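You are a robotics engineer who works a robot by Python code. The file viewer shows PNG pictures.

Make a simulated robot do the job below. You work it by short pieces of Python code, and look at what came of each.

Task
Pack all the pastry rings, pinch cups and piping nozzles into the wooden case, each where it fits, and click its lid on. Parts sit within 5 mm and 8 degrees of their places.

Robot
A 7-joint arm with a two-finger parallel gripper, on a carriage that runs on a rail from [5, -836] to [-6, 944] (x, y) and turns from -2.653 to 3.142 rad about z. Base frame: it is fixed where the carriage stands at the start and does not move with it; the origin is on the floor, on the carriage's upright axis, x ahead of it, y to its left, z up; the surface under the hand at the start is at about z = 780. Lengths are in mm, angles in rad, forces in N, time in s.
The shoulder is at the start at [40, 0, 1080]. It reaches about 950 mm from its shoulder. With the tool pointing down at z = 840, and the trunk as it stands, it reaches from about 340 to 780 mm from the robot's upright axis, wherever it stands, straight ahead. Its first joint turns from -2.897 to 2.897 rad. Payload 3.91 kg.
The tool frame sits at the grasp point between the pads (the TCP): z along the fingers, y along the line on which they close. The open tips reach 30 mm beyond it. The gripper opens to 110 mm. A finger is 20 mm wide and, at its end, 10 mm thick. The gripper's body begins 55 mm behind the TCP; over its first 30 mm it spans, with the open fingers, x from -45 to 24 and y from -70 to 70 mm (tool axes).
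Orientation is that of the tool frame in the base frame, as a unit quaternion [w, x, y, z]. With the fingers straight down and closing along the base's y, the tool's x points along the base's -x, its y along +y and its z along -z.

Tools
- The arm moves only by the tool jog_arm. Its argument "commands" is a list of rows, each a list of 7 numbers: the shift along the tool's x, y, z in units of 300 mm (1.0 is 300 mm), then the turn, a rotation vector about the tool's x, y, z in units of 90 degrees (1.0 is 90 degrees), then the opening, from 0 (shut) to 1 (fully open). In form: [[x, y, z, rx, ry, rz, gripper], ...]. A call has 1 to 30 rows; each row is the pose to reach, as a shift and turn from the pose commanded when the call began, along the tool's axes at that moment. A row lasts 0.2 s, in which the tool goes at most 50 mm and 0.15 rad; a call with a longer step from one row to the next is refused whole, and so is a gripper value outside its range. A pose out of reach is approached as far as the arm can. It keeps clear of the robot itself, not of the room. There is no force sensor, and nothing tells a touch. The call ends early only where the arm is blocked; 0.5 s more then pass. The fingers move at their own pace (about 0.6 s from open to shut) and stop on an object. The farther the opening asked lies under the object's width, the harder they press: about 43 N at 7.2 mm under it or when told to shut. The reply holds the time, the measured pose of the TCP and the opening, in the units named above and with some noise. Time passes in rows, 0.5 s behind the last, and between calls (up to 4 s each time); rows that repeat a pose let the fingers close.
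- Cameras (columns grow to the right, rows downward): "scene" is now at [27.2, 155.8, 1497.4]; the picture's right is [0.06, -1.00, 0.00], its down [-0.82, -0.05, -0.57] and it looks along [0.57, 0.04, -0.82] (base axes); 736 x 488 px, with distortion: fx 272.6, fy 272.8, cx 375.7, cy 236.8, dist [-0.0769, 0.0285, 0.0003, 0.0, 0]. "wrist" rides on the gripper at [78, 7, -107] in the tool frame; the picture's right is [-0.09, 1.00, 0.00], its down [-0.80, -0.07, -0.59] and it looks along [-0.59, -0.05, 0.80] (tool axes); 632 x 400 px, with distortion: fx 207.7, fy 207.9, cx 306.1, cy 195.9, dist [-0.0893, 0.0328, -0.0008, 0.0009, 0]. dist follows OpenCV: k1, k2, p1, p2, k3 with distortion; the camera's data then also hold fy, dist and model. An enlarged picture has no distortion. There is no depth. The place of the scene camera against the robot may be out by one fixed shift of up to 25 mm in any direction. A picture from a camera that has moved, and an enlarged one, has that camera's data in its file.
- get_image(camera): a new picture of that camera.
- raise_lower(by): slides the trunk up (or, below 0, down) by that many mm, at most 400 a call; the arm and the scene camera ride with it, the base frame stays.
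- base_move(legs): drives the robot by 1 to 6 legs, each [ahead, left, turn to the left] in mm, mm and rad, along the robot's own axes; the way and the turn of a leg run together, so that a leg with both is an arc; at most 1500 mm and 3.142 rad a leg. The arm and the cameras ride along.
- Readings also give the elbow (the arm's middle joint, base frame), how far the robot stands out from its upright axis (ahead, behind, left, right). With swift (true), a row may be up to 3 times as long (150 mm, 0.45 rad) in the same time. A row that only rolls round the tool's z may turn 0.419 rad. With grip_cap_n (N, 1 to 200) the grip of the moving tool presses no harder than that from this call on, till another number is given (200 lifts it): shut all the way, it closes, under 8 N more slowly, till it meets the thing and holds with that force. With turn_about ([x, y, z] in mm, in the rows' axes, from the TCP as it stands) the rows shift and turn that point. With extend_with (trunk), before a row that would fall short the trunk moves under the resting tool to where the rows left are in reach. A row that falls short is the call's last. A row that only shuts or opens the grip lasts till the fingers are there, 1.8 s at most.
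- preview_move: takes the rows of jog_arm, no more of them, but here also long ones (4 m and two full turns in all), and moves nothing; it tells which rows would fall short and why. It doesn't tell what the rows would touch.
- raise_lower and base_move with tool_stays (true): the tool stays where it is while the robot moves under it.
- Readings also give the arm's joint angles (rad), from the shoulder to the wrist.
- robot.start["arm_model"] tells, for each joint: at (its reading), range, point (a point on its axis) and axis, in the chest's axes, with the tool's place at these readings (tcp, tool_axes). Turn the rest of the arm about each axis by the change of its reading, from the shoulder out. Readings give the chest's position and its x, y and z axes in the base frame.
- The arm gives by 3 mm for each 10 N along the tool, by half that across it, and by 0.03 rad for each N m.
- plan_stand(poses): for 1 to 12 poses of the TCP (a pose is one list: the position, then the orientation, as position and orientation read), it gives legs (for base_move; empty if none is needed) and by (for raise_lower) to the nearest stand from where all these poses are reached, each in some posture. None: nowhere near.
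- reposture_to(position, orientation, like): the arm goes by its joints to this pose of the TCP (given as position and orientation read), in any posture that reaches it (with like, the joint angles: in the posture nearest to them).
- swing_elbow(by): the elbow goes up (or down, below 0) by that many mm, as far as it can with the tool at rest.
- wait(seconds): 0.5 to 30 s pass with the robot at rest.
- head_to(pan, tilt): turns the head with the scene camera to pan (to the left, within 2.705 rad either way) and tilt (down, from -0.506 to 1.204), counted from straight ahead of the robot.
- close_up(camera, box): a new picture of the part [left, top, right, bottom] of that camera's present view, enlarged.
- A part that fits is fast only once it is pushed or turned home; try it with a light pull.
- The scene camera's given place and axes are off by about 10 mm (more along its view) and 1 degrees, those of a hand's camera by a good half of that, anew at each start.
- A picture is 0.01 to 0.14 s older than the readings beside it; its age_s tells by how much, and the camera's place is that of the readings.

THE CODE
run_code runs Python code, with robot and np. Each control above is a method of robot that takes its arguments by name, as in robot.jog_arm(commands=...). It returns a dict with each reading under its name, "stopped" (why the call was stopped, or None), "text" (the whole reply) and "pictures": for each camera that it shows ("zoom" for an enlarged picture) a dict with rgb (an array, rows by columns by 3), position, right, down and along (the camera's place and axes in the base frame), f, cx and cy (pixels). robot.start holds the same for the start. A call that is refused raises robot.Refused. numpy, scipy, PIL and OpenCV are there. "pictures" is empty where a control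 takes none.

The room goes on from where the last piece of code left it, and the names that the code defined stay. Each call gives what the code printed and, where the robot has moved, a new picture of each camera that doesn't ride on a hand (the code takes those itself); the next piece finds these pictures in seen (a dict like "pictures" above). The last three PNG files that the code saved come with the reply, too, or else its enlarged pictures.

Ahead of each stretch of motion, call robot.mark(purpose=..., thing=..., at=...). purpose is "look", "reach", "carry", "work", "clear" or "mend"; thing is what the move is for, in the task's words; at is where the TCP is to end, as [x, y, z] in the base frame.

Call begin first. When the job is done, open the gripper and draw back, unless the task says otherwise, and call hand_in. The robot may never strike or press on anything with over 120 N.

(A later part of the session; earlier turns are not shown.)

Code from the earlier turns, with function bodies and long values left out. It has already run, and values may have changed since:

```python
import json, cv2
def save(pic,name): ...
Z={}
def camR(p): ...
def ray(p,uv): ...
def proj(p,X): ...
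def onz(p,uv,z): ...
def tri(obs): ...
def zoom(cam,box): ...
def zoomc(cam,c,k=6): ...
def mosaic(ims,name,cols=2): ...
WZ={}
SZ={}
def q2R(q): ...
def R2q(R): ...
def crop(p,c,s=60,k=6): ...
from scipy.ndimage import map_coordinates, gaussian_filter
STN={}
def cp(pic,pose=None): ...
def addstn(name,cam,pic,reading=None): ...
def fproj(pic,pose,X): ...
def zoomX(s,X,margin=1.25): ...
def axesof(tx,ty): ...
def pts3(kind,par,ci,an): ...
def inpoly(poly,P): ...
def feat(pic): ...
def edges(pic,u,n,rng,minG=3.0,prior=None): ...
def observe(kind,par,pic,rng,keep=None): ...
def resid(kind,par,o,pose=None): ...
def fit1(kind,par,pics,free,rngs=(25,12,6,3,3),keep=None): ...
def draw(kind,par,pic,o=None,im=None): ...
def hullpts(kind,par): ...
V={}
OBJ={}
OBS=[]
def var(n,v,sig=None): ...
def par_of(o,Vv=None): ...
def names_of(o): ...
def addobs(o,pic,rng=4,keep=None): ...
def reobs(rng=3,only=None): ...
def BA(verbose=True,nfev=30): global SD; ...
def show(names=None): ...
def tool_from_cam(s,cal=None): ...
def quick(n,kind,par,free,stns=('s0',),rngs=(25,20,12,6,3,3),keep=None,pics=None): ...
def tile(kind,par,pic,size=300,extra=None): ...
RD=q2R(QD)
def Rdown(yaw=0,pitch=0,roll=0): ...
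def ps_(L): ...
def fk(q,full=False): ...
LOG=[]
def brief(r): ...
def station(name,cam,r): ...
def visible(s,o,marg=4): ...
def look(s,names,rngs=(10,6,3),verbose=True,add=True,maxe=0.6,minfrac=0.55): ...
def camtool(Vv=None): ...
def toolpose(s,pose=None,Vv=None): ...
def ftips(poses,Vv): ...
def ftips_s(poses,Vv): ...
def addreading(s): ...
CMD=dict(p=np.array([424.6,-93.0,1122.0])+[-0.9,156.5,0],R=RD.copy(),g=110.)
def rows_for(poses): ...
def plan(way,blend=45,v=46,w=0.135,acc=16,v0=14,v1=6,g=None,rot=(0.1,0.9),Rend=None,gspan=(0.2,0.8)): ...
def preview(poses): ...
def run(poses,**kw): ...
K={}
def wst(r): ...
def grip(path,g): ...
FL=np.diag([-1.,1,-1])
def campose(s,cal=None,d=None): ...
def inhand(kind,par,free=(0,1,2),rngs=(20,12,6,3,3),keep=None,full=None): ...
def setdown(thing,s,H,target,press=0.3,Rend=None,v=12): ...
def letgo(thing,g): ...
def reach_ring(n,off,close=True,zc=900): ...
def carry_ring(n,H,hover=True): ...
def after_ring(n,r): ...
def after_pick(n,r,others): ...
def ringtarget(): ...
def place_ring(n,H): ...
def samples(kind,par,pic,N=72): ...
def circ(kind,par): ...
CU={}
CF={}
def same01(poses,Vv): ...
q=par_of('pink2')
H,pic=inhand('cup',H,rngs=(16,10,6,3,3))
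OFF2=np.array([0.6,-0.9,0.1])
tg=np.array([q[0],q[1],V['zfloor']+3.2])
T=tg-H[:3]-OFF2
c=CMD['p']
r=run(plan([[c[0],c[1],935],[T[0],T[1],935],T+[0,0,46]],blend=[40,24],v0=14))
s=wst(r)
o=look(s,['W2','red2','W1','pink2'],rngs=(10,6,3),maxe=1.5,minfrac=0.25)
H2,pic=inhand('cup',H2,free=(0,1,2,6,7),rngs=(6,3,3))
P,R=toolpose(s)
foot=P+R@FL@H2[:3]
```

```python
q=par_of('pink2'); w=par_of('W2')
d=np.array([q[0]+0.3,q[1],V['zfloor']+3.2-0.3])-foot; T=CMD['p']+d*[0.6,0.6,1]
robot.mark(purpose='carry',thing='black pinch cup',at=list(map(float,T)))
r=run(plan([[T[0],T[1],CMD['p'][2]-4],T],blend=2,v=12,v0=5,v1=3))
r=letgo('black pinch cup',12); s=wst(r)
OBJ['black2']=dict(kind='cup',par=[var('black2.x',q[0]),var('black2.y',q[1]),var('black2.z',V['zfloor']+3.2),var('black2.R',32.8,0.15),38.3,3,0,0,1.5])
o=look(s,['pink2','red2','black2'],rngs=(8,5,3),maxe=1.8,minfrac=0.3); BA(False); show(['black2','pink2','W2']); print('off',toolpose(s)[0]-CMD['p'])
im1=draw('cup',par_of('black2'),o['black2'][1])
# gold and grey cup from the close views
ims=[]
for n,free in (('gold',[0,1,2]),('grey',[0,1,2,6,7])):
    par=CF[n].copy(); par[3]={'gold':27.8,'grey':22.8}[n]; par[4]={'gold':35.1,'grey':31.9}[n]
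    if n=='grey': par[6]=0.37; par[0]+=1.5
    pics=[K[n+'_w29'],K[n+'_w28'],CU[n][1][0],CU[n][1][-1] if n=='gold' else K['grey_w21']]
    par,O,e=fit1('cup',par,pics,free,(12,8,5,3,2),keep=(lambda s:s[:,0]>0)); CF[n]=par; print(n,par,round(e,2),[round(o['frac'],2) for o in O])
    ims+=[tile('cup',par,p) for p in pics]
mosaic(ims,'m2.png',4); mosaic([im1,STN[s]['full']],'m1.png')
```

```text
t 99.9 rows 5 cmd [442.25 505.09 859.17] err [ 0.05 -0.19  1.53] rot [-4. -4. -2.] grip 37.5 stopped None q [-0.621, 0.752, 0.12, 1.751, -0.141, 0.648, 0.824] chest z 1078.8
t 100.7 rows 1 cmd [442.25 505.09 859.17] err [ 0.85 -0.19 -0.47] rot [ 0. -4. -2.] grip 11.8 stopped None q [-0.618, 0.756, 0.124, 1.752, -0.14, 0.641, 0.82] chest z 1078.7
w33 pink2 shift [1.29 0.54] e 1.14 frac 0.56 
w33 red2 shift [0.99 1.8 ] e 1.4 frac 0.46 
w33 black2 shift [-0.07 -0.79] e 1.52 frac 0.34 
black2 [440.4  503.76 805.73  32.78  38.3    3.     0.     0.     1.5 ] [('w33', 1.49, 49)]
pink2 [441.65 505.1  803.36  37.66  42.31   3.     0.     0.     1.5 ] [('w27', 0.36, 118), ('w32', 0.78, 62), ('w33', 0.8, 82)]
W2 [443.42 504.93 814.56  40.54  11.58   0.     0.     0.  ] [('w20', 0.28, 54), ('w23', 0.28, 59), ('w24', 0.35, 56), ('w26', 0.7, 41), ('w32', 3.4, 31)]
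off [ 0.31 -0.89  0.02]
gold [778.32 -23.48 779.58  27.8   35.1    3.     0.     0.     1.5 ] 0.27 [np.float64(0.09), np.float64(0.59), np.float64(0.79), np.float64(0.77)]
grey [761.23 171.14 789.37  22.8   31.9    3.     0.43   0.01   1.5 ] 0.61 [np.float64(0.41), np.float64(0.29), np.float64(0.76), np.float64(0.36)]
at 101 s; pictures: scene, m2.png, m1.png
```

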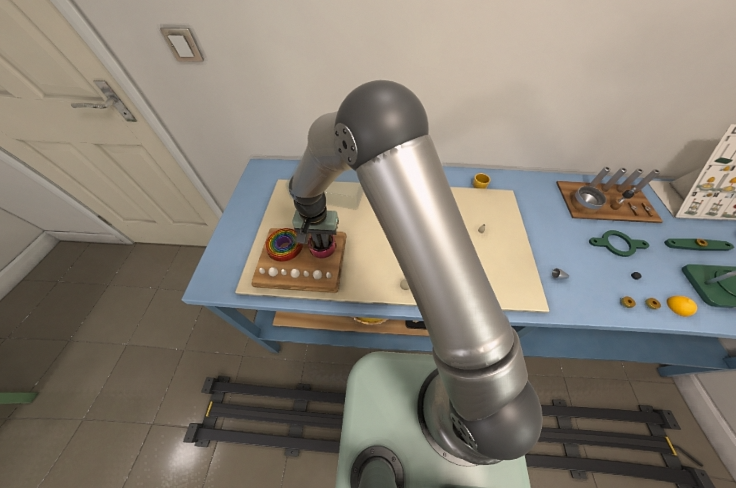

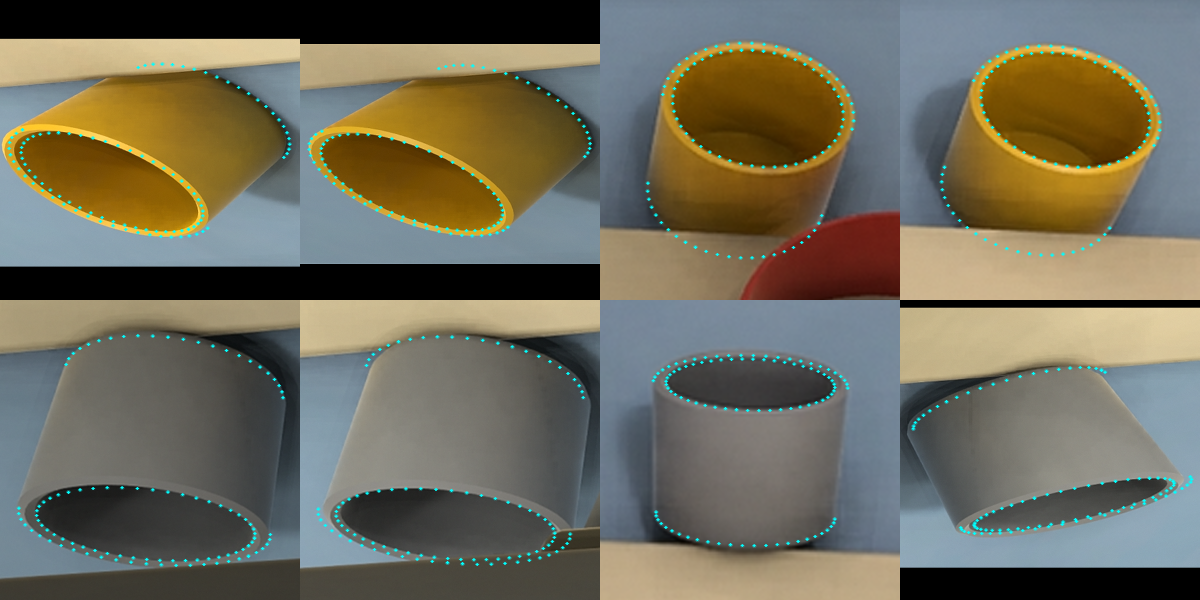

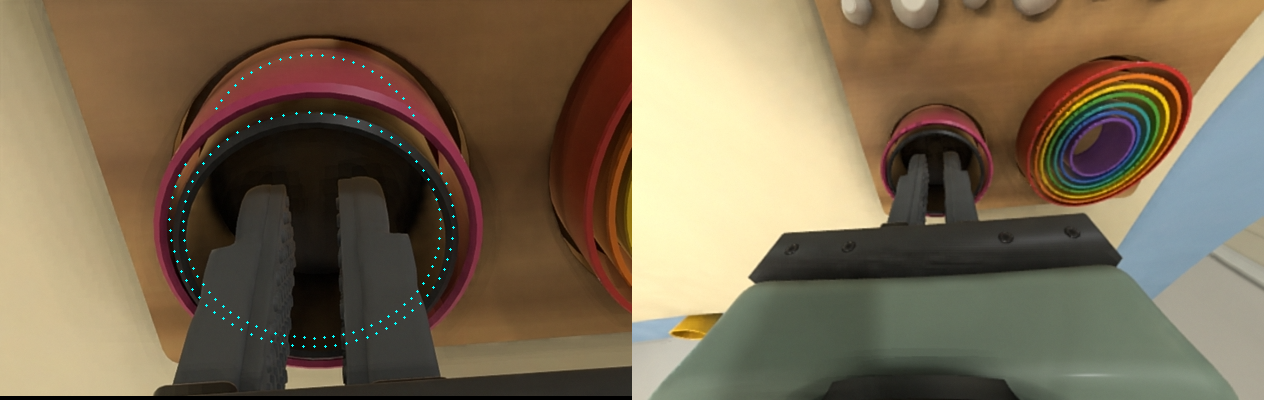

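```python
_samples=samples
def samples(kind,par,pic,N=72):
    if kind!='rim': return _samples(kind,par,pic,N)
    pose=campose(pic['stn']); an=np.arange(N)*2*np.pi/N; out=[]
    for i in(0,1):
        u=fproj(pic,pose,pts3(kind,par,np.full(N,i),an)); t=np.roll(u,-1,0)-np.roll(u,1,0); n=np.c_[t[:,1],-t[:,0]]; n/=np.linalg.norm(n,axis=1,keepdims=True)
        out.append(np.c_[np.full(N,i),an,u,n])
    return np.vstack(out)
_circ3=circ
def circ(kind,par):
    if kind=='rim': return np.array([(par[3],0),(par[3]-par[5],0)])   # par[:3] is the centre of the rim
    return _circ3(kind,par)
def score(kind,par,pic,s0=None,cap=12):
    s=samples(kind,par,pic) if s0 is None else s0
    u=fproj(pic,campose(pic['stn']),pts3(kind,par,s[:,0].astype(int),s[:,1])); n=s[:,4:6]
    if 'gs' not in pic: pic['gs']=gaussian_filter(np.sqrt(pic['rgb'].astype(np.float32)/255)*255,(1.2,1.2,0))
    F=pic['gs']; g=lambda P:np.stack([map_coordinates(F[...,c],[P[:,1],P[:,0]],order=1,mode='nearest') for c in range(3)],-1)
    return np.minimum(np.linalg.norm(g(u+n)-g(u-n),axis=1),cap).mean()
def search(kind,par,pics,spans,n=2500,seed=0,cap=12):
    """spans: {index: half range}; random search, shrinking"""
    rg=np.random.default_rng(seed); par=np.array(par,float); idx=list(spans); sp=np.array([spans[i] for i in idx],float)
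    S=[samples(kind,par,p) for p in pics]
    f=lambda q:sum(score(kind,q,p,s,cap) for p,s in zip(pics,S))
    def mk(c,d): q=c.copy(); q[idx]+=d; return q
    C=[mk(par,rg.uniform(-1,1,len(idx))*sp) for _ in range(n//2)]; sc=[f(q) for q in C]
    top=sorted(zip(sc,range(len(C))),reverse=True)[:5]; best=[]
    for v,i in top:
        q=C[i]
        for k in range(n//10):
            q2=mk(q,rg.normal(size=len(idx))*sp*0.2*(0.1**(k/(n//10)))); v2=f(q2)
            if v2>v: v,q=v2,q2
        best.append((v,q))
    best.sort(key=lambda a:-a[0]); return best[0][1],best[0][0]/len(pics)
def rimfit(name,par,pics,spans,free=None):
    q,sc=search('rim',par,pics,spans); q2,O,e=fit1('rim',q,pics,free or list(spans),(2,2))
    print(name,q2[:8],'score',round(sc,1),'e',round(e,2),[round(float(o['frac']),2) for o in O]); return q2
OBS[:]=[ob for ob in OBS if not(ob['o']=='black2' or (ob['pic']['stn'] in('w32','w33') and ob['o'] in('pink2','W2','W1')))]
BA(False); show(['pink2','W2'])
STN['tool']['full']=dict(STN[s]['full'],stn='tool'); pic=zoomX('tool',hullpts('rim',[0,0,-14,40,0,3,0,0]))
a=rimfit('pink',[0,0,-14,37.8,0,3,0,0],[pic],{0:3,1:3,2:3}); b=rimfit('black',[0,0,-14,32.8,0,3,0,0],[pic],{0:3,1:3,2:3})
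P,R=toolpose(s); print('pink',P+R@FL@a[:3],'black',P+R@FL@b[:3],'off',P-CMD['p'])
mosaic([draw('rim',b,pic,im=draw('rim',a,pic))],'m1.png',1)
def top(par): return np.r_[np.array(par[:3])+axesof(par[6],par[7])@[0,0,par[4]],par[3],0,3,par[6],par[7]]
GR=rimfit('grey',top(CF['grey']),[K['grey_w29'],K['grey_w21'],K['grey_s1'],SZ['cups']],{0:2,1:2,2:2,6:0.08,7:0.04})
mosaic([tile('rim',GR,p) for p in [K['grey_w29'],K['grey_w21'],K['grey_s1'],SZ['cups']]],'m2.png',4)
```

```text
pink2 [442.32 504.68 803.31  37.79  42.22   3.     0.     0.     1.5 ] [('w27', 0.27, 118)]
W2 [443.29 505.05 814.56  40.53  11.57   0.     0.     0.  ] [('w19', 0.38, 61), ('w20', 0.27, 54), ('w23', 0.26, 59), ('w24', 0.33, 56), ('w26', 0.43, 41)]
pink [ -0.48   0.79 -13.72  37.8    0.     3.     0.     0.  ] score 9.1 e 0.15 [0.58]
black [  0.12   0.21 -12.52  32.8    0.     3.     0.     0.  ] score 8.9 e 0.18 [0.52]
pink [442.38 504.73 845.57] black [442.97 504.14 846.76] off [ 0.58 -1.18  0.12]
grey [776.09 171.58 817.48  22.8    0.     3.     0.42   0.01] score 10.4 e 0.44 [0.31, 0.36, 0.65, 0.62]
at 101 s; pictures: m1.png, m2.png
```

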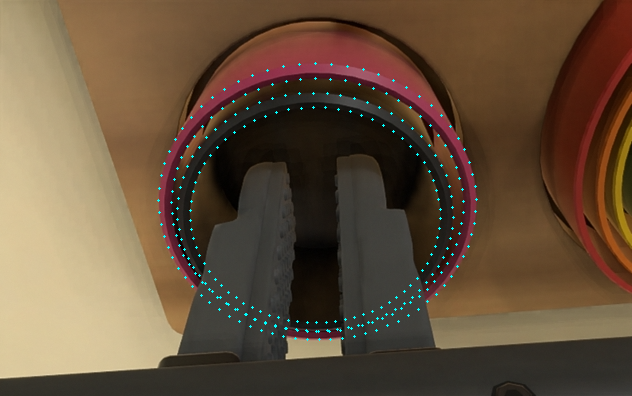

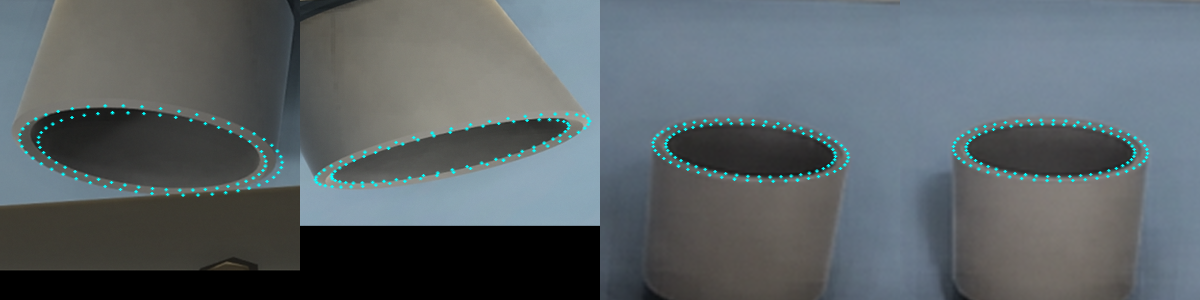

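```python
ZRIM=845.7; BLK=np.array([442.97,504.14])
Rg_=Rdown(pitch=-8); zt=Rg_[:,2]
rim=np.array([778.2,-23.4,814.7]); T=rim-[0,0,7.5]-22.5*zt-np.array([0.3,-0.8,0.0]); c=CMD['p']
robot.mark(purpose='reach',thing='gold pinch cup',at=list(map(float,T)))
path=plan([[c[0],c[1],915],[T[0],T[1],900],T],blend=[24,30],v0=8,v1=3,Rend=Rg_,rot=(0.2,0.85)); t=preview(path)
assert 'every row' in t
r=run(path); s=wst(r)
def handrim(name,Rr,guess,spans,full=None):
    STN['tool']['full']=dict(full or robot.get_image(camera='wrist')['pictures']['wrist'],stn='tool')
    g=np.array(guess,float); big=g.copy(); big[3]+=6; pic=zoomX('tool',hullpts('rim',big))
    return rimfit(name,g,[pic],spans),pic
def world(s,h):
    P,R=toolpose(s); M=R@FL; return P+M@np.array(h[:3]), M@axesof(h[6],h[7])[:,2]
def tohand(s,X,axis=(0,0,1)):
    P,R=toolpose(s); M=R@FL; a=M.T@np.array(axis,float); n=np.hypot(a[0],a[1]); th=np.arctan2(n,a[2])
    return M.T@(np.array(X)-P),(a[:2]/max(n,1e-9)*th)
x,tl=tohand(s,rim); print(x,tl)
h,pic=handrim('gold',27.8,[*x,27.8,0,3,*tl],{0:3,1:3,2:3}); print(world(s,h))
mosaic([draw('rim',h,pic),STN[s]['full']],'m1.png')
```

```text
21 rows: every row is in reach
t 105.3 rows 21 cmd [774.77 -22.6  829.48] err [ 0.33 -1.8   0.92] rot [1.86 3.56 2.13] grip 11.8 stopped None q [0.286, 1.367, 0.133, 0.552, -0.101, 1.094, -0.23] chest z 1078.7
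[  1.18  -0.31 -15.37] [0.14 0.  ]
gold [  0.41   0.3  -14.87  27.8    0.     3.     0.14   0.  ] score 8.5 e 0.13 [0.65]
(array([777.37, -22.79, 815.09]), array([ 0., -0.,  1.]))
at 105 s; pictures: scene, m1.png
```

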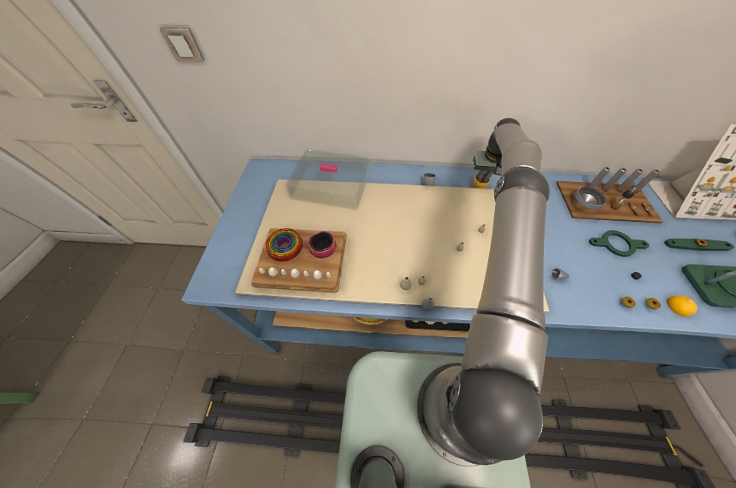

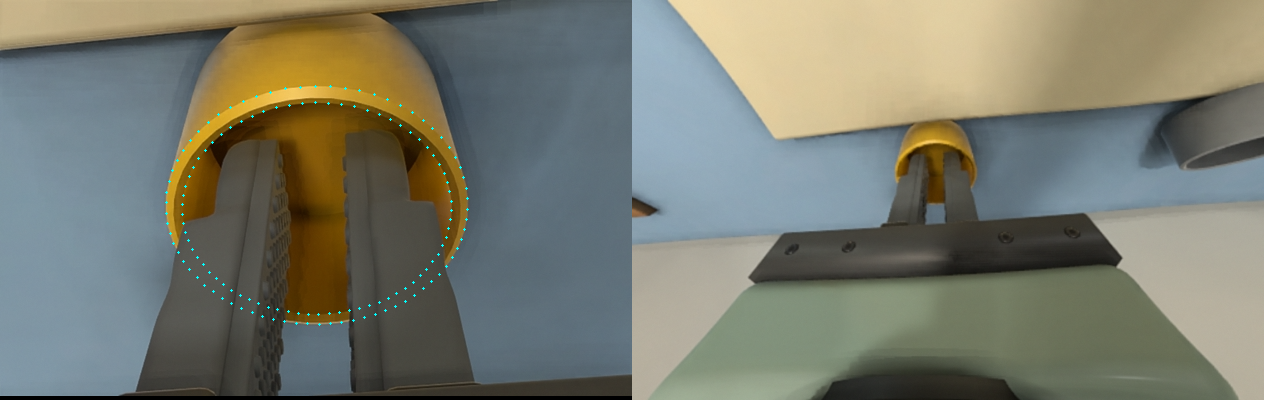

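```python
K['grey_'+s]=zoomc('wrist',(580,125),5); K['grey_'+s]['stn']=s
r=run(grip([],30)); s=wst(r)
h,pic=handrim('gold',27.8,h,{0:2,1:1.5,2:3,6:0.16,7:0.04}); print(world(s,h))
ax=axesof(h[6],h[7])[:,2]; Hc,pic2=inhand('cup',[*(h[:3]-ax*34.2),27.8,34.2,3,h[6],h[7],1.5],free=(0,1,2,6,7),rngs=(3,2,2))
mosaic([draw('rim',h,pic),draw('cup',Hc,pic2)],'m1.png')
```

```text
t 105.9 rows 1 cmd [774.77 -22.6  829.48] err [ 0.33 -1.7   0.92] rot [1.86 3.56 2.13] grip 25.8 stopped None q [0.286, 1.367, 0.133, 0.553, -0.101, 1.094, -0.229] chest z 1078.7
gold [  0.36   0.03 -14.83  27.8    0.     3.     0.14   0.  ] score 8.2 e 0.18 [0.56]
(array([777.32, -22.96, 815.13]), array([ 0., -0.,  1.]))
in hand [ -4.9    0.13 -48.07  27.8   34.2    3.     0.14   0.     1.5 ] e 0.26 frac 0.4
at 106 s; pictures: scene, m1.png
```

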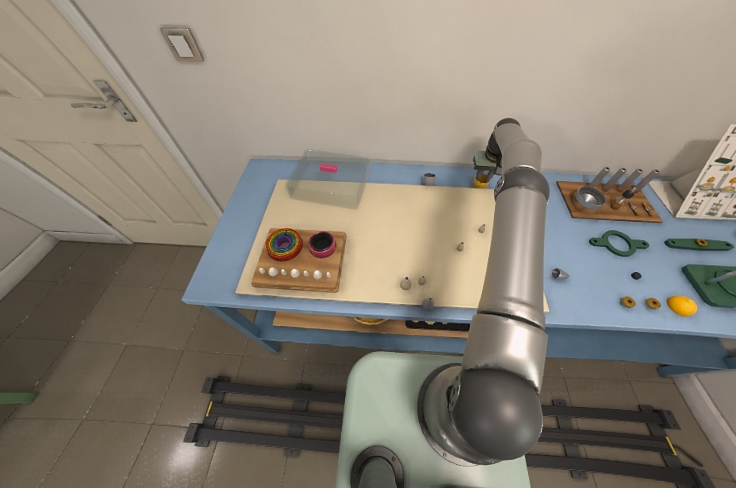

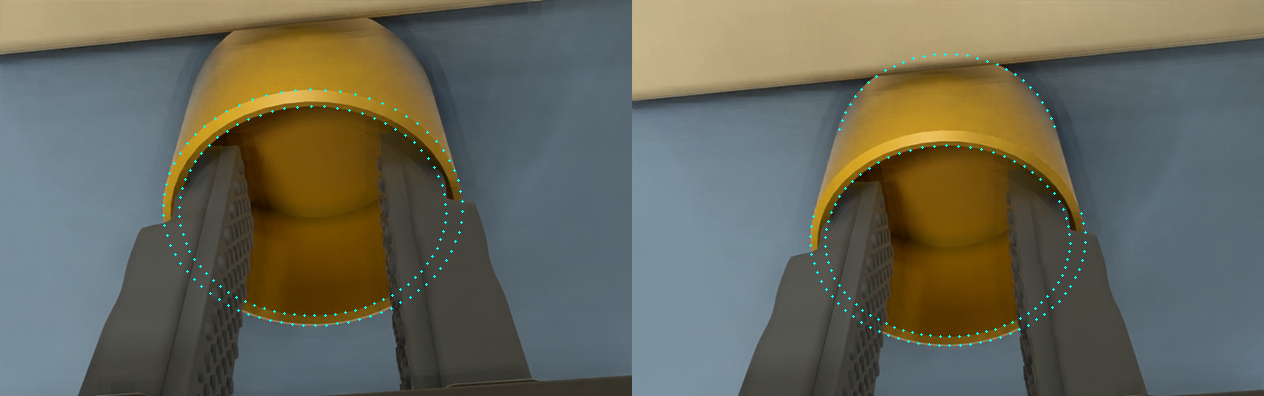

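```python
hg=h.copy()
def tcp_for(R,h,X,off): return np.array(X)-R@FL@np.array(h[:3])-off
OFF2=np.array([0.3,-0.8,0.1]); T=tcp_for(Rg_,hg,[*BLK,ZRIM],OFF2); c=CMD['p']
robot.mark(purpose='carry',thing='gold pinch cup',at=list(map(float,T)))
path=plan([[c[0],c[1],925],[T[0],T[1],932],T+[0,0,41]],blend=[55,24],v0=7,g=31,gspan=(0,0.01)); t=preview(path); print([p for p,_,_ in path[:5]])
assert 'every row' in t
r=run(path); s=wst(r)
o=look(s,['red2'],rngs=(10,6,3),maxe=1.5,minfrac=0.25); BA(False)
h,pic=handrim('gold',27.8,hg,{0:2,1:1.5,2:3,6:0.1,7:0.04}); X,ax=world(s,h); print(X,ax,'foot',X-ax*34.2)
x,tl=tohand(s,[*BLK,ZRIM]); hb,picb=handrim('black',32.9,[*x,32.9,0,3,*tl],{0:2,1:2}); print('black rim',world(s,hb)[0])
x,tl=tohand(s,[442.4,504.7,845.6]); hp,picp=handrim('pink',37.8,[*x,37.8,0,3,*tl],{0:2,1:2}); print('pink rim',world(s,hp)[0],'off',toolpose(s)[0]-CMD['p'])
mosaic([draw('rim',h,pic),draw('rim',hb,picp,im=draw('rim',hp,picp))],'m1.png')
```

```text
19 rows: every row is in reach
[array([774.77, -22.6 , 844.36]), array([774.67, -22.44, 874.81]), array([768.39, -12.54, 903.91]), array([752.14,  13.08, 920.98]), array([728.17,  50.89, 925.98])]
t 110.2 rows 19 cmd [440.25 504.91 901.24] err [-0.65 -2.71 -0.14] rot [-1.99  1.57 -0.14] grip 26.9 stopped None q [-0.712, 0.637, 0.045, 1.838, -0.223, 0.576, 0.929] chest z 1079.8
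w36 red2 shift [-0.98  0.45] e 0.66 frac 0.58 
gold [  0.39   0.04 -15.05  27.8    0.     3.     0.14   0.  ] score 8.0 e 0.19 [0.53]
[442.92 503.32 886.05] [-0.  0.  1.] foot [442.97 503.23 851.85]
black [ -5.05   0.85 -55.01  32.9    0.     3.     0.14   0.  ] score 9.4 e 0.26 [0.54]
black rim [443.13 504.15 845.72]
pink [ -6.1    1.5  -55.03  37.8    0.     3.     0.14   0.  ] score 9.2 e 0.29 [0.55]
pink rim [442.09 504.8  845.56] off [ 0.18 -1.63 -0.34]
at 110 s; pictures: scene, m1.png
```

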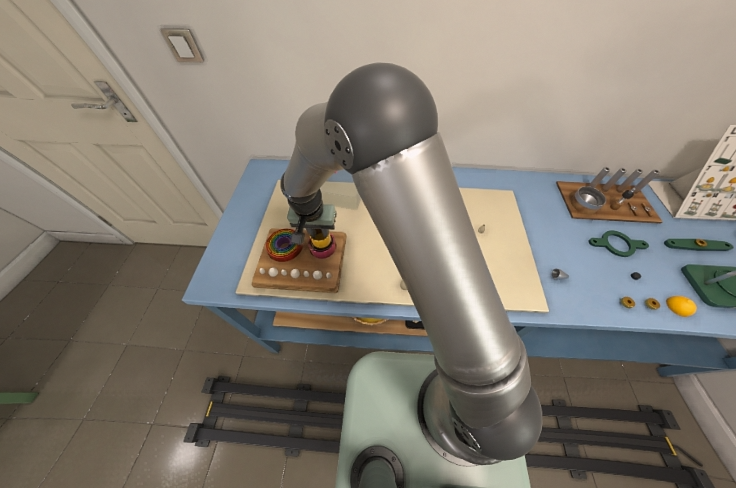

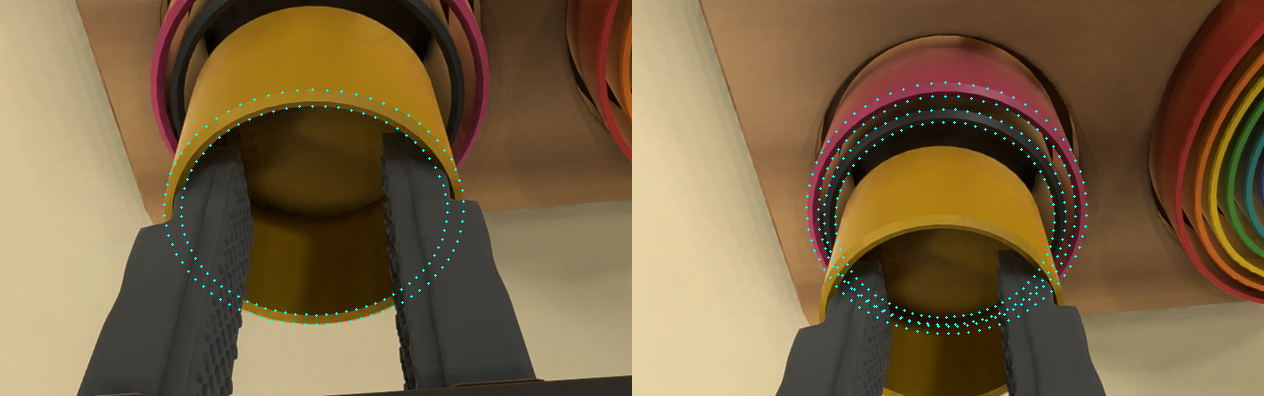

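```python
d=np.array([443.15,504.25,ZRIM-0.2])-np.r_[(X-ax*34.2)[:2],X[2]]; T=CMD['p']+d
robot.mark(purpose='carry',thing='gold pinch cup',at=list(map(float,T)))
r=run(plan([[T[0],T[1],CMD['p'][2]-3],T],blend=2,v=11,v0=4,v1=3))
r=letgo('gold pinch cup',0); s=wst(r)
look(s,['red2'],rngs=(10,6,3),maxe=1.5,minfrac=0.25); BA(False)
h,pic=handrim('gold',27.8,hg,{0:2,1:2,2:2}); GLD=world(s,h)[0]; print('gold rim',GLD)
x,tl=tohand(s,[443.1,504.15,ZRIM]); hb,picb=handrim('black',32.9,[*x,32.9,0,3,*tl],{0:2,1:2,2:2}); print('black rim',world(s,hb)[0],'off',toolpose(s)[0]-CMD['p'])
im1=draw('rim',h,picb,im=draw('rim',hb,picb))
def grey_pose(rim,ax,R,d=12):
    zt=R[:,2]; rel=np.arccos(-zt@ax); far=np.cross(np.cross(ax,[1,0,0]),ax); far/=np.linalg.norm(far)
    x0=(10/np.cos(rel)+d*np.tan(rel)-10*np.cos(rel))/2
    tip=rim-ax*d+far*x0; return tip-30*zt
Rq=Rdown(pitch=-1); T=grey_pose(np.array([775.5,171.4,817.6]),axesof(0.42,0)[:,2],Rq)-[0.3,-1.2,0]; c=CMD['p']; print(T)
robot.mark(purpose='reach',thing='grey pinch cup',at=list(map(float,T)))
path=plan([[c[0],c[1],912],[T[0],T[1],900],T+[0,0,28]],blend=[24,28],v0=8,v1=4,Rend=Rq,rot=(0.2,0.85)); t=preview(path); preview([(T,Rq,0)])
mosaic([im1],'m1.png',1)
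```

```text
t 111.4 rows 5 cmd [440.42 505.93 860.69] err [ 1.18 -0.33  2.31] rot [0.   1.57 0.  ] grip 26.9 stopped None q [-0.728, 0.716, 0.028, 1.833, -0.234, 0.501, 0.948] chest z 1079.8
t 112.2 rows 1 cmd [440.42 505.93 860.69] err [ 0.68 -0.83 -0.89] rot [-0.14  1.57  1.99] grip 0.0 stopped None q [-0.728, 0.717, 0.028, 1.834, -0.234, 0.497, 0.946] chest z 1079.7
w37 red2 shift [-0.09 -0.65] e 0.47 frac 0.36 
gold [  0.76   0.94 -13.59  27.8    0.     3.     0.14   0.  ] score 8.6 e 0.18 [0.62]
gold rim [444.09 505.61 846.42]
black [  0.11  -0.13 -14.94  32.9    0.     3.     0.14   0.  ] score 9.4 e 0.19 [0.6]
black rim [443.62 504.55 844.99] off [ 1.04 -1.28 -0.92]
[773.25 172.6  835.09]
16 rows: every row is in reach
1 rows: every row is in reach
at 112 s; pictures: scene, m1.png
```

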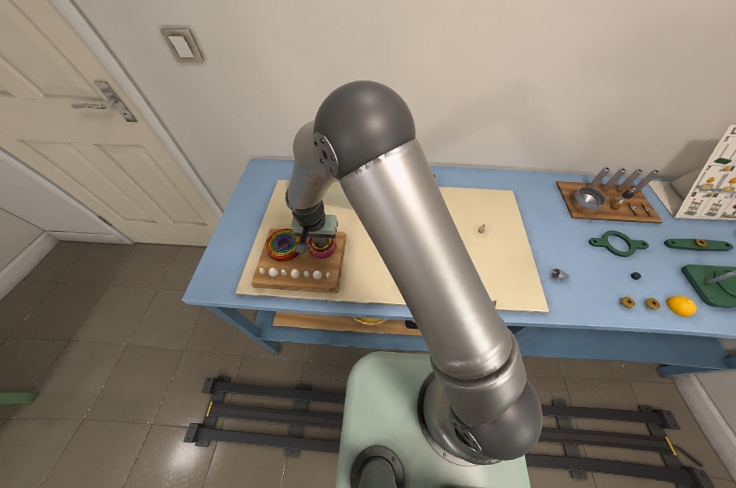

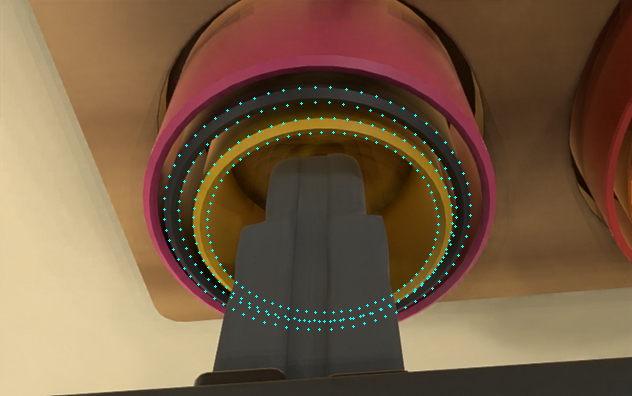

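```python
r=run(path); s=wst(r)
x,tl=tohand(s,[775.5,171.4,817.6],axesof(0.42,0)[:,2]); print(x,tl)
h,pic=handrim('grey',22.8,[*x,22.8,0,3,*tl],{0:3,1:3,2:3,6:0.1,7:0.05}); X,ax=world(s,h); print(X,ax,'off',toolpose(s)[0]-CMD['p'])
mosaic([draw('rim',h,pic),pic],'m1.png')
```

```text
t 115.9 rows 16 cmd [773.25 172.6  863.09] err [-0.05 -0.6   0.21] rot [-0.05  1.45  6.  ] grip 0.0 stopped None q [0.016, 1.307, 0.127, 0.579, -0.131, 1.243, 0.054] chest z 1079.8
[  2.13  -1.28 -45.53] [ 0.44 -0.  ]
grey [  0.94  -0.25 -44.43  22.8    0.     3.     0.42   0.  ] score 8.4 e 0.13 [0.57]
[774.29 172.42 818.68] [0.4  0.   0.92] off [-0.66  0.09 -0.01]
at 116 s; pictures: scene, m1.png
```

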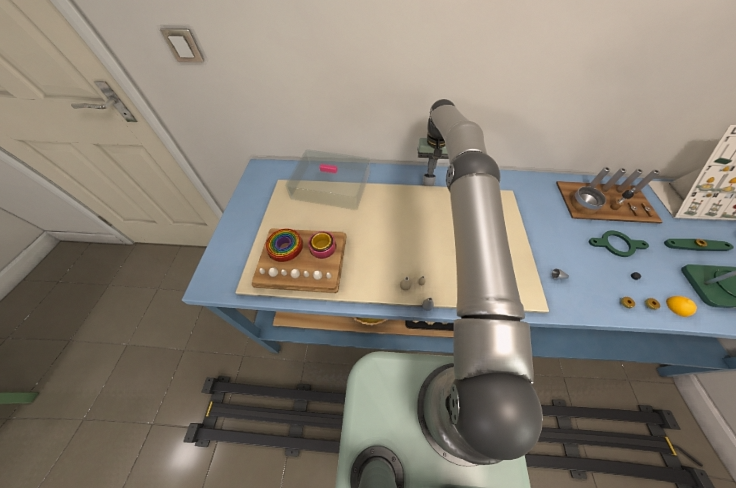

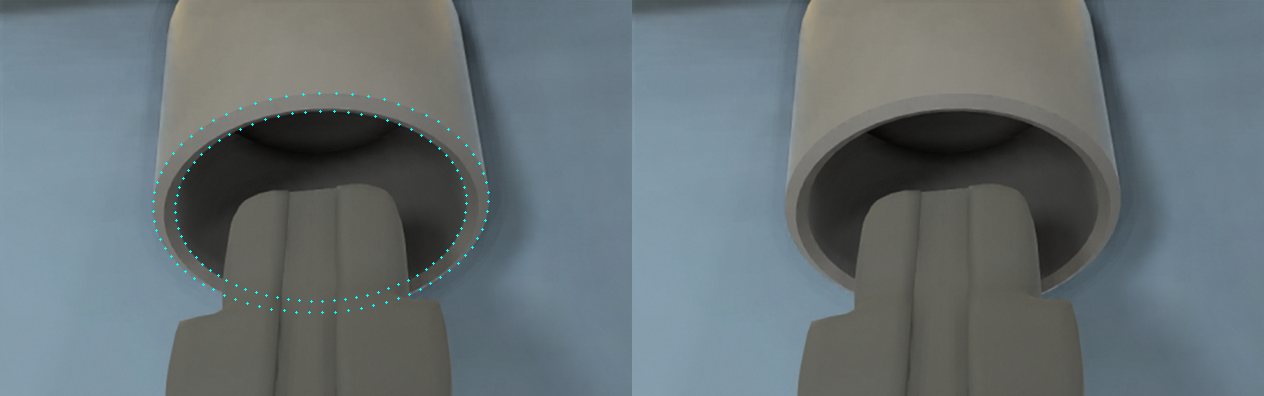

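```python
P,R=toolpose(s); T=grey_pose(X,ax,R,d=13)-(P-CMD['p']); print(T-CMD['p'])
robot.mark(purpose='reach',thing='grey pinch cup',at=list(map(float,T)))
r=run(plan([[T[0],T[1],CMD['p'][2]-4],T],blend=2,v=10,v0=4,v1=3))
r=run(grip([],16)); s=wst(r)
g0=h.copy(); g0[:3]=[0.5,0,-17.3]
h,pic=handrim('grey',22.8,g0,{0:3,1:1.5,2:3,6:0.25,7:0.05}); X,ax=world(s,h); print(X,ax,'off',toolpose(s)[0]-CMD['p'])
mosaic([draw('rim',h,pic),zoomc('scene',(429,175),6)],'m1.png')
```

```text
[ -0.41  -0.3  -27.88]
t 117.0 rows 4 cmd [772.84 172.3  835.22] err [ 0.36 -0.8   0.48] rot [-0.03  1.45  4.  ] grip 0.0 stopped None q [0.014, 1.349, 0.124, 0.571, -0.131, 1.208, 0.054] chest z 1079.8
t 117.6 rows 1 cmd [772.84 172.3  835.22] err [ 0.46 -0.9   0.48] rot [-0.03  1.45  4.  ] grip 13.1 stopped None q [0.014, 1.349, 0.124, 0.571, -0.131, 1.208, 0.054] chest z 1079.8
grey [  1.95   0.16 -17.4   22.8    0.     3.     0.42   0.  ] score 6.6 e 0.17 [0.33]
[776.56 172.55 818.47] [0.39 0.   0.92] off [1.45 0.1  0.61]
at 118 s; pictures: scene, m1.png
```

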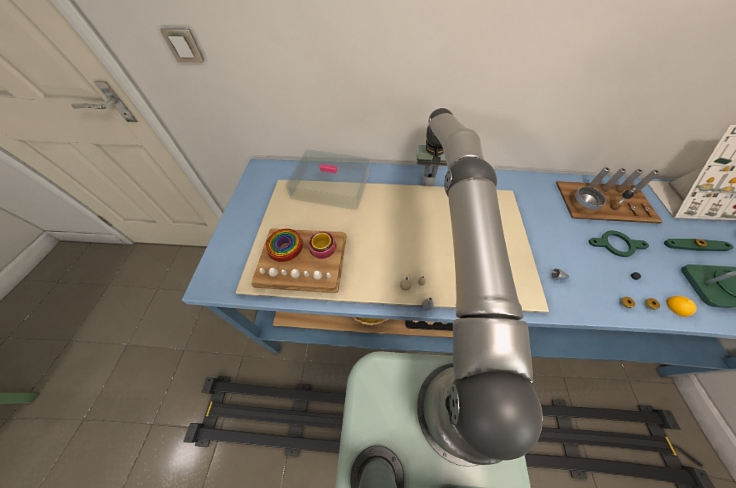

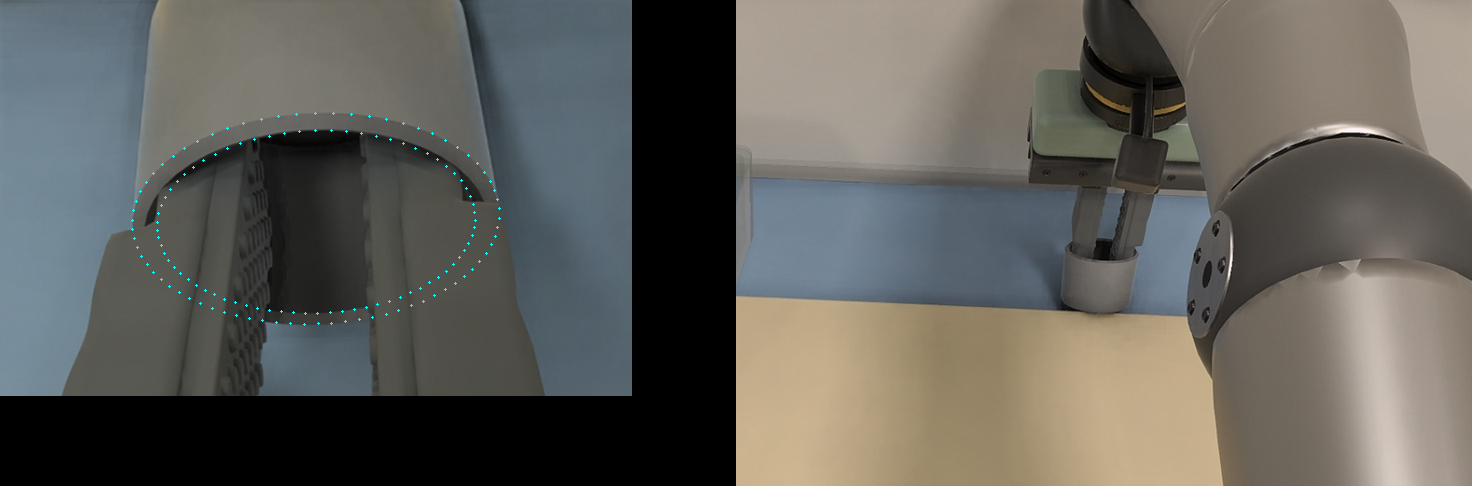

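```python
hy=h.copy(); GLD=np.array([443.9,505.4])
robot.mark(purpose='carry',thing='grey pinch cup',at=[*GLD,862])
c=CMD['p'].copy()
r=run(plan([c+[-2,0,22]],v=12,v0=4,v1=10,g=17,gspan=(0,0.01))); s=wst(r)
h,pic=handrim('grey',22.8,hy,{0:3,1:1.5,2:3,6:0.25,7:0.05})
ax=axesof(h[6],h[7])[:,2]; Hc,pic2=inhand('cup',[*(h[:3]-ax*30.5),22.8,30.5,3,h[6],h[7],1.5],free=(0,1,2,4),rngs=(6,3,2),keep=lambda s:s[:,0]<2)
mosaic([draw('rim',h,pic),draw('cup',Hc,pic2)],'m1.png')
assert np.abs(h[:3]-hy[:3]).max()<2.5
hy=h.copy()
Rp=Rdown(pitch=-np.degrees(hy[6])); OFF2=np.array([0.8,-1.3,-0.2]); T=tcp_for(Rp,hy,[*GLD,847],OFF2); c=CMD['p']
path=plan([[c[0]-6,c[1],915],[T[0],T[1],930],T+[0,0,37]],blend=[45,22],v0=14,Rend=Rp,rot=(0.1,0.85)); t=preview(path)
assert 'every row' in t
r=run(path); s=wst(r)
o=look(s,['red2'],rngs=(10,6,3),maxe=1.5,minfrac=0.25); BA(False)
h,pic=handrim('grey',22.8,hy,{0:2,1:1.5,2:2,6:0.1,7:0.04}); X,ax=world(s,h); print(X,ax,'foot',X-ax*30.5)
x,tl=tohand(s,[*GLD,846.3]); hb,picb=handrim('gold',27.8,[*x,27.8,0,3,*tl],{0:2,1:2}); print('gold rim',world(s,hb)[0])
x,tl=tohand(s,[442.3,504.7,845.6]); hp,picp=handrim('pink',37.8,[*x,37.8,0,3,*tl],{0:2,1:2,2:2}); print('pink rim',world(s,hp)[0],'off',toolpose(s)[0]-CMD['p'])
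mosaic([draw('rim',h,pic),draw('rim',hb,picp,im=draw('rim',hp,picp))],'m2.png')
```

```text
t 118.7 rows 3 cmd [770.84 172.3  857.22] err [ 1.76 -0.7  -0.12] rot [-0.03  1.45  4.  ] grip 13.8 stopped None q [0.016, 1.304, 0.124, 0.602, -0.129, 1.222, 0.054] chest z 1079.7
grey [  2.13  -0.03 -17.77  22.8    0.     3.     0.42   0.01] score 6.5 e 0.21 [0.35]
in hand [-11.81   0.05 -44.75  22.8   31.43   3.     0.42   0.01   1.5 ] e 0.48 frac 0.42
15 rows: every row is in reach
t 122.0 rows 15 cmd [433.89 506.73 899.54] err [ 1.11 -2.03 -0.14] rot [3.91 2.   0.84] grip 14.1 stopped None q [-1.122, 0.627, -0.349, 1.988, -0.391, 0.297, 1.223] chest z 1079.2
w41 red2 shift [ 0.67 -0.49] e 0.46 frac 0.54 
grey [  2.07  -0.13 -17.75  22.8    0.     3.     0.42   0.01] score 6.5 e 0.21 [0.33]
[443.64 505.07 884.3 ] [-0.  0.  1.] foot [443.73 504.96 853.8 ]
gold [-12.67  -0.38 -52.55  27.8    0.     3.     0.42   0.  ] score 8.9 e 0.41 [0.39]
gold rim [444.39 504.93 846.52]
pink [-15.02  -0.79 -52.56  37.8    0.     3.     0.42   0.  ] score 10.2 e 0.18 [0.62]
pink rim [442.25 504.52 845.54] off [ 0.61 -1.59  0.12]
at 122 s; pictures: scene, m1.png, m2.png
```

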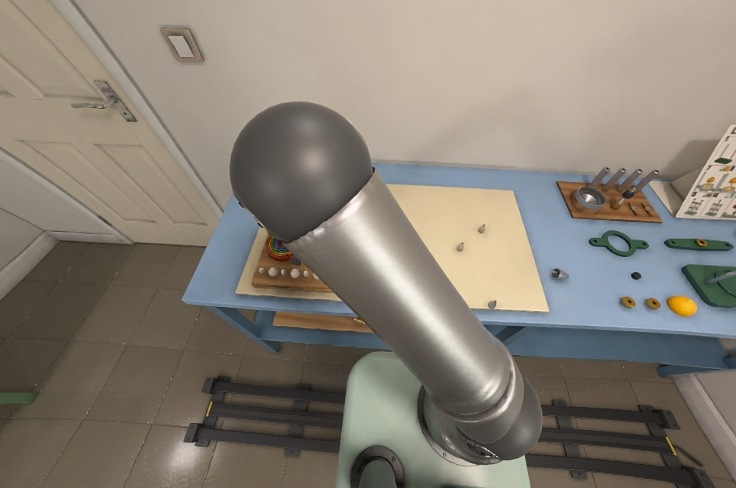

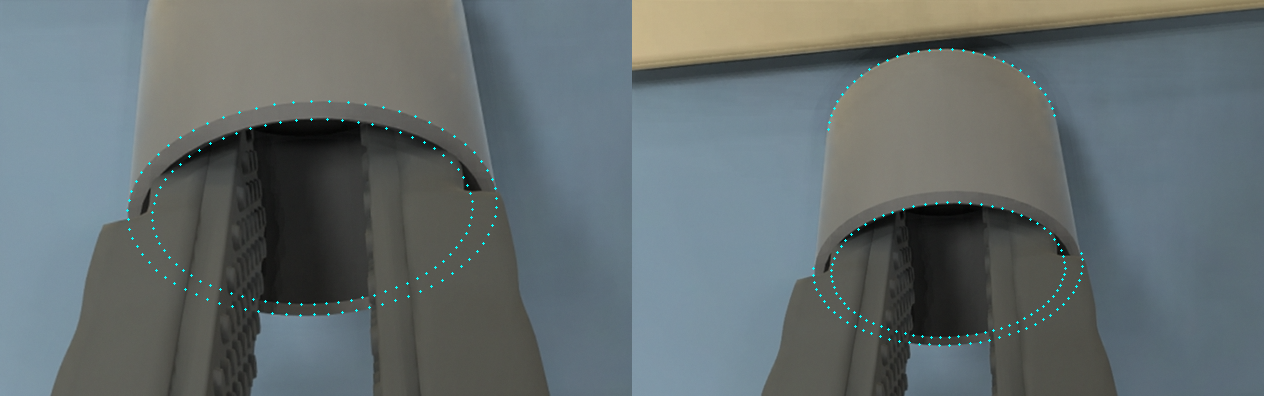

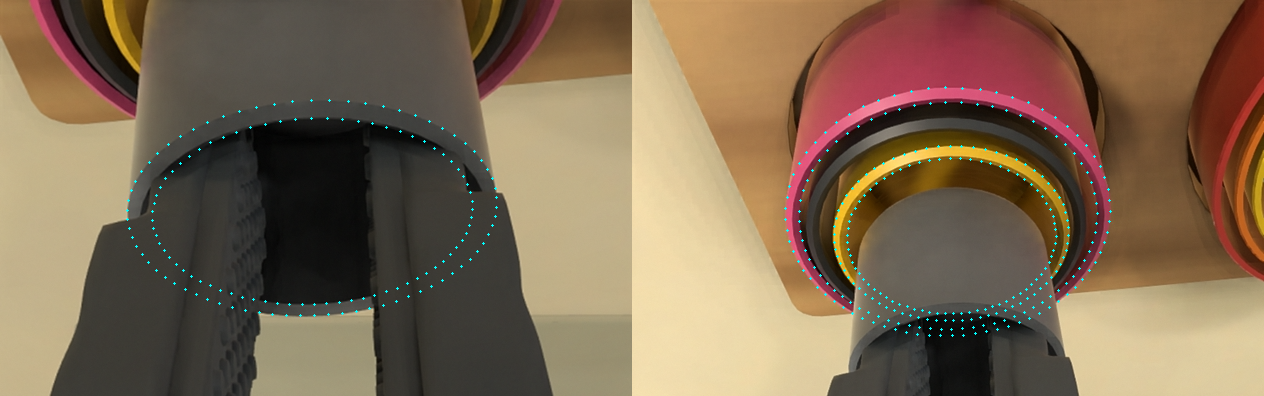

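```python
d=np.array([443.9,505.0,847.0])-np.r_[(X-ax*30.5)[:2],X[2]]; T=CMD['p']+d
robot.mark(purpose='carry',thing='grey pinch cup',at=list(map(float,T)))
r=run(plan([[T[0],T[1],CMD['p'][2]-3],T],blend=2,v=10,v0=4,v1=3))
r=letgo('grey pinch cup',0); s=wst(r)
look(s,['red2'],rngs=(10,6,3),maxe=1.5,minfrac=0.25); BA(False)
h,pic=handrim('grey',22.8,hy,{0:2.5,1:2,2:2.5,6:0.05}); print('grey rim',world(s,h),h[:3])
x,tl=tohand(s,[442.3,504.7,845.6]); hp,picp=handrim('pink',37.8,[*x,37.8,0,3,*tl],{0:2,1:2,2:2}); print('pink rim',world(s,hp)[0],'off',toolpose(s)[0]-CMD['p'])
mosaic([draw('rim',h,picp),STN[s]['full']],'m1.png')
# pegs from earlier views
PEGP=[K['pegs_w4a'],K['pegs_w4b'],K['pegs_w7'],K['pegs_w26'],K['case_s1'],Z['f'],K['peg_w1']]
print(onz(cp(K['case_s1']),[(136,294),(204,295),(269,302),(337,307),(403,310),(471,314),(538,317)],V['zcase']+22))
mosaic(PEGP[:4],'m2.png')
```

```text
t 123.3 rows 5 cmd [434.06 506.77 862.24] err [1.44 0.23 1.76] rot [5.87 2.   1.25] grip 14.1 stopped None q [-1.138, 0.712, -0.368, 1.983, -0.384, 0.22, 1.251] chest z 1079.2
t 124.1 rows 1 cmd [434.06 506.77 862.24] err [ 0.54 -0.27 -0.84] rot [-4.33 -1.91  1.12] grip 0.2 stopped None q [-1.145, 0.717, -0.374, 1.983, -0.386, 0.222, 1.253] chest z 1079.1
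w42 red2 shift [ 0.02 -0.31] e 0.93 frac 0.54 
grey [  3.23  -2.36 -16.32  22.8    0.     3.     0.42   0.01] score 8.2 e 0.59 [0.35]
grey rim (array([444.08, 503.53, 848.32]), array([-0.  ,  0.01,  1.  ])) [  3.23  -2.36 -16.32]
pink [  0.28  -1.22 -18.4   37.8    0.     3.     0.42  -0.  ] score 9.6 e 0.21 [0.62]
pink rim [442.25 504.65 845.21] off [ 0.37 -0.87 -0.38]
[[344.73 660.25 836.54]
 [346.47 628.18 836.54]
 [344.99 596.7  836.54]
 [344.65 564.24 836.54]
 [345.27 533.08 836.54]
 [345.44 500.97 836.54]
 [346.1  469.51 836.54]]
at 124 s; pictures: scene, m1.png, m2.png
```

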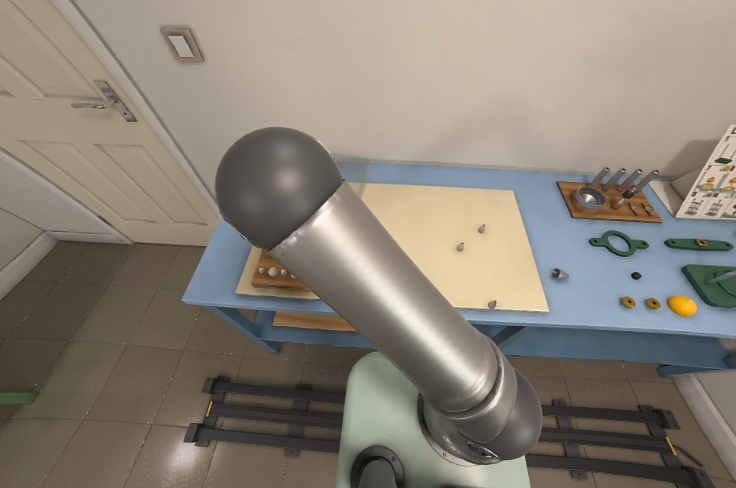

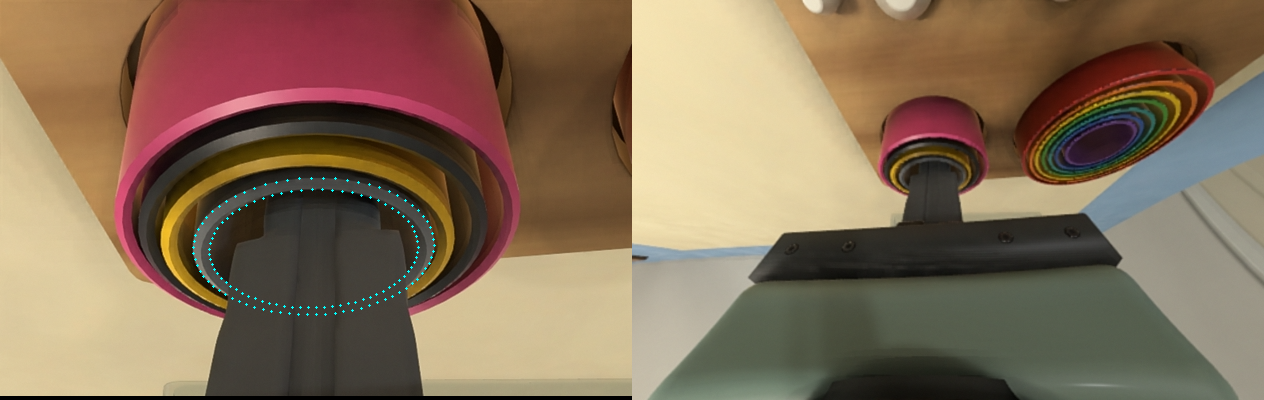

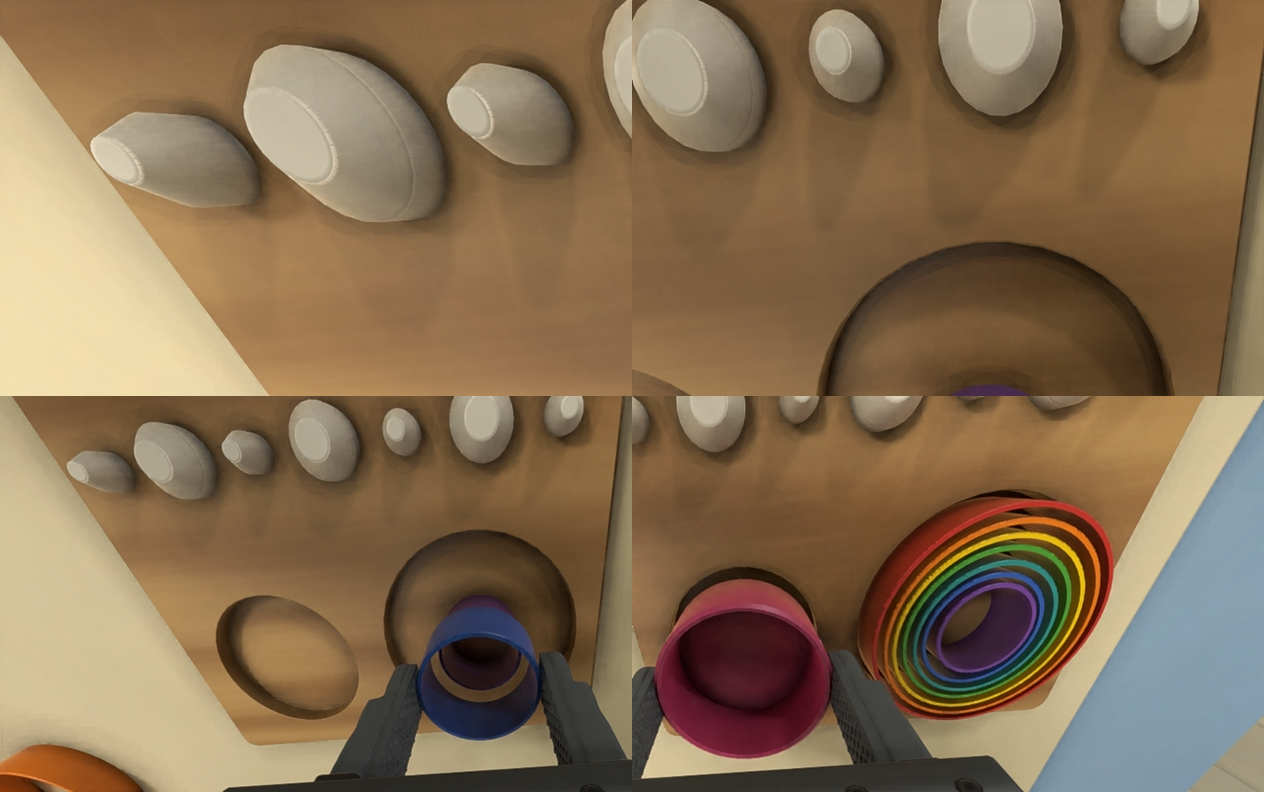

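```python
zc=V['zcase']; PEG={}; ims=[]
def inpic(kind,par,p):
    u=fproj(p,campose(p['stn']),hullpts(kind,par)); H_,W_=p['rgb'].shape[:2]
    return ((u[:,0]>0)&(u[:,0]<W_)&(u[:,1]>0)&(u[:,1]<H_)).mean()>0.6
for i,y in enumerate([660.25,628.2,596.7,564.5,533,501,469.5]):
    big=i%2==1; par=np.array([345.3,y,zc]+([12.7,22,6.5,0,0,10] if big else [7.5,20,3.3,0,0,10]),float)
    pics=[p for p in PEGP if inpic('peg',par,p)]
    par,sc=search('peg',par,pics,{0:2,1:2,3:1,4:4,5:1,8:4},n=700)
    par,O,e=fit1('peg',par,pics,[0,1,3,4,5,8],(3,2)); PEG[i]=par; print(i,par,round(e,2),len(pics))
    if i in(0,1,4,5): ims+=[tile('peg',par,p,240) for p in (pics+pics)[:5]]
mosaic(ims,'m1.png',5)
LP=[WZ['ly'],SZ['ly'],K['ly_s1'],K['ly_w1'],K['ly_w6']]+[K[k] for k in K if k.startswith('lyb_')]
mosaic([cv2.resize(p['rgb'],(632,396)) for p in LP],'m2.png',3); print([p['stn'] for p in LP])
```

```text
0 [346.49 662.31 814.54   6.52  17.86   3.22   0.     0.    10.05] 0.22 3
1 [346.67 630.36 814.54  12.07  17.97   6.36   0.     0.     9.62] 0.24 3
2 [346.9  598.42 814.54   6.61  17.88   3.36   0.     0.    10.56] 0.28 4
3 [347.15 566.46 814.54  12.12  17.84   6.46   0.     0.     9.96] 0.43 4
4 [347.36 534.48 814.54   6.7   17.94   3.41   0.     0.     9.79] 0.48 5
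5 [347.56 502.49 814.54  12.15  17.88   6.52   0.     0.     9.57] 0.56 5
6 [347.78 470.45 814.54   6.7   17.95   3.42   0.     0.     9.71] 0.45 5
['w0', 's0', 's1', 'w1', 'w6', 'w12']
at 124 s; pictures: m1.png, m2.png
```

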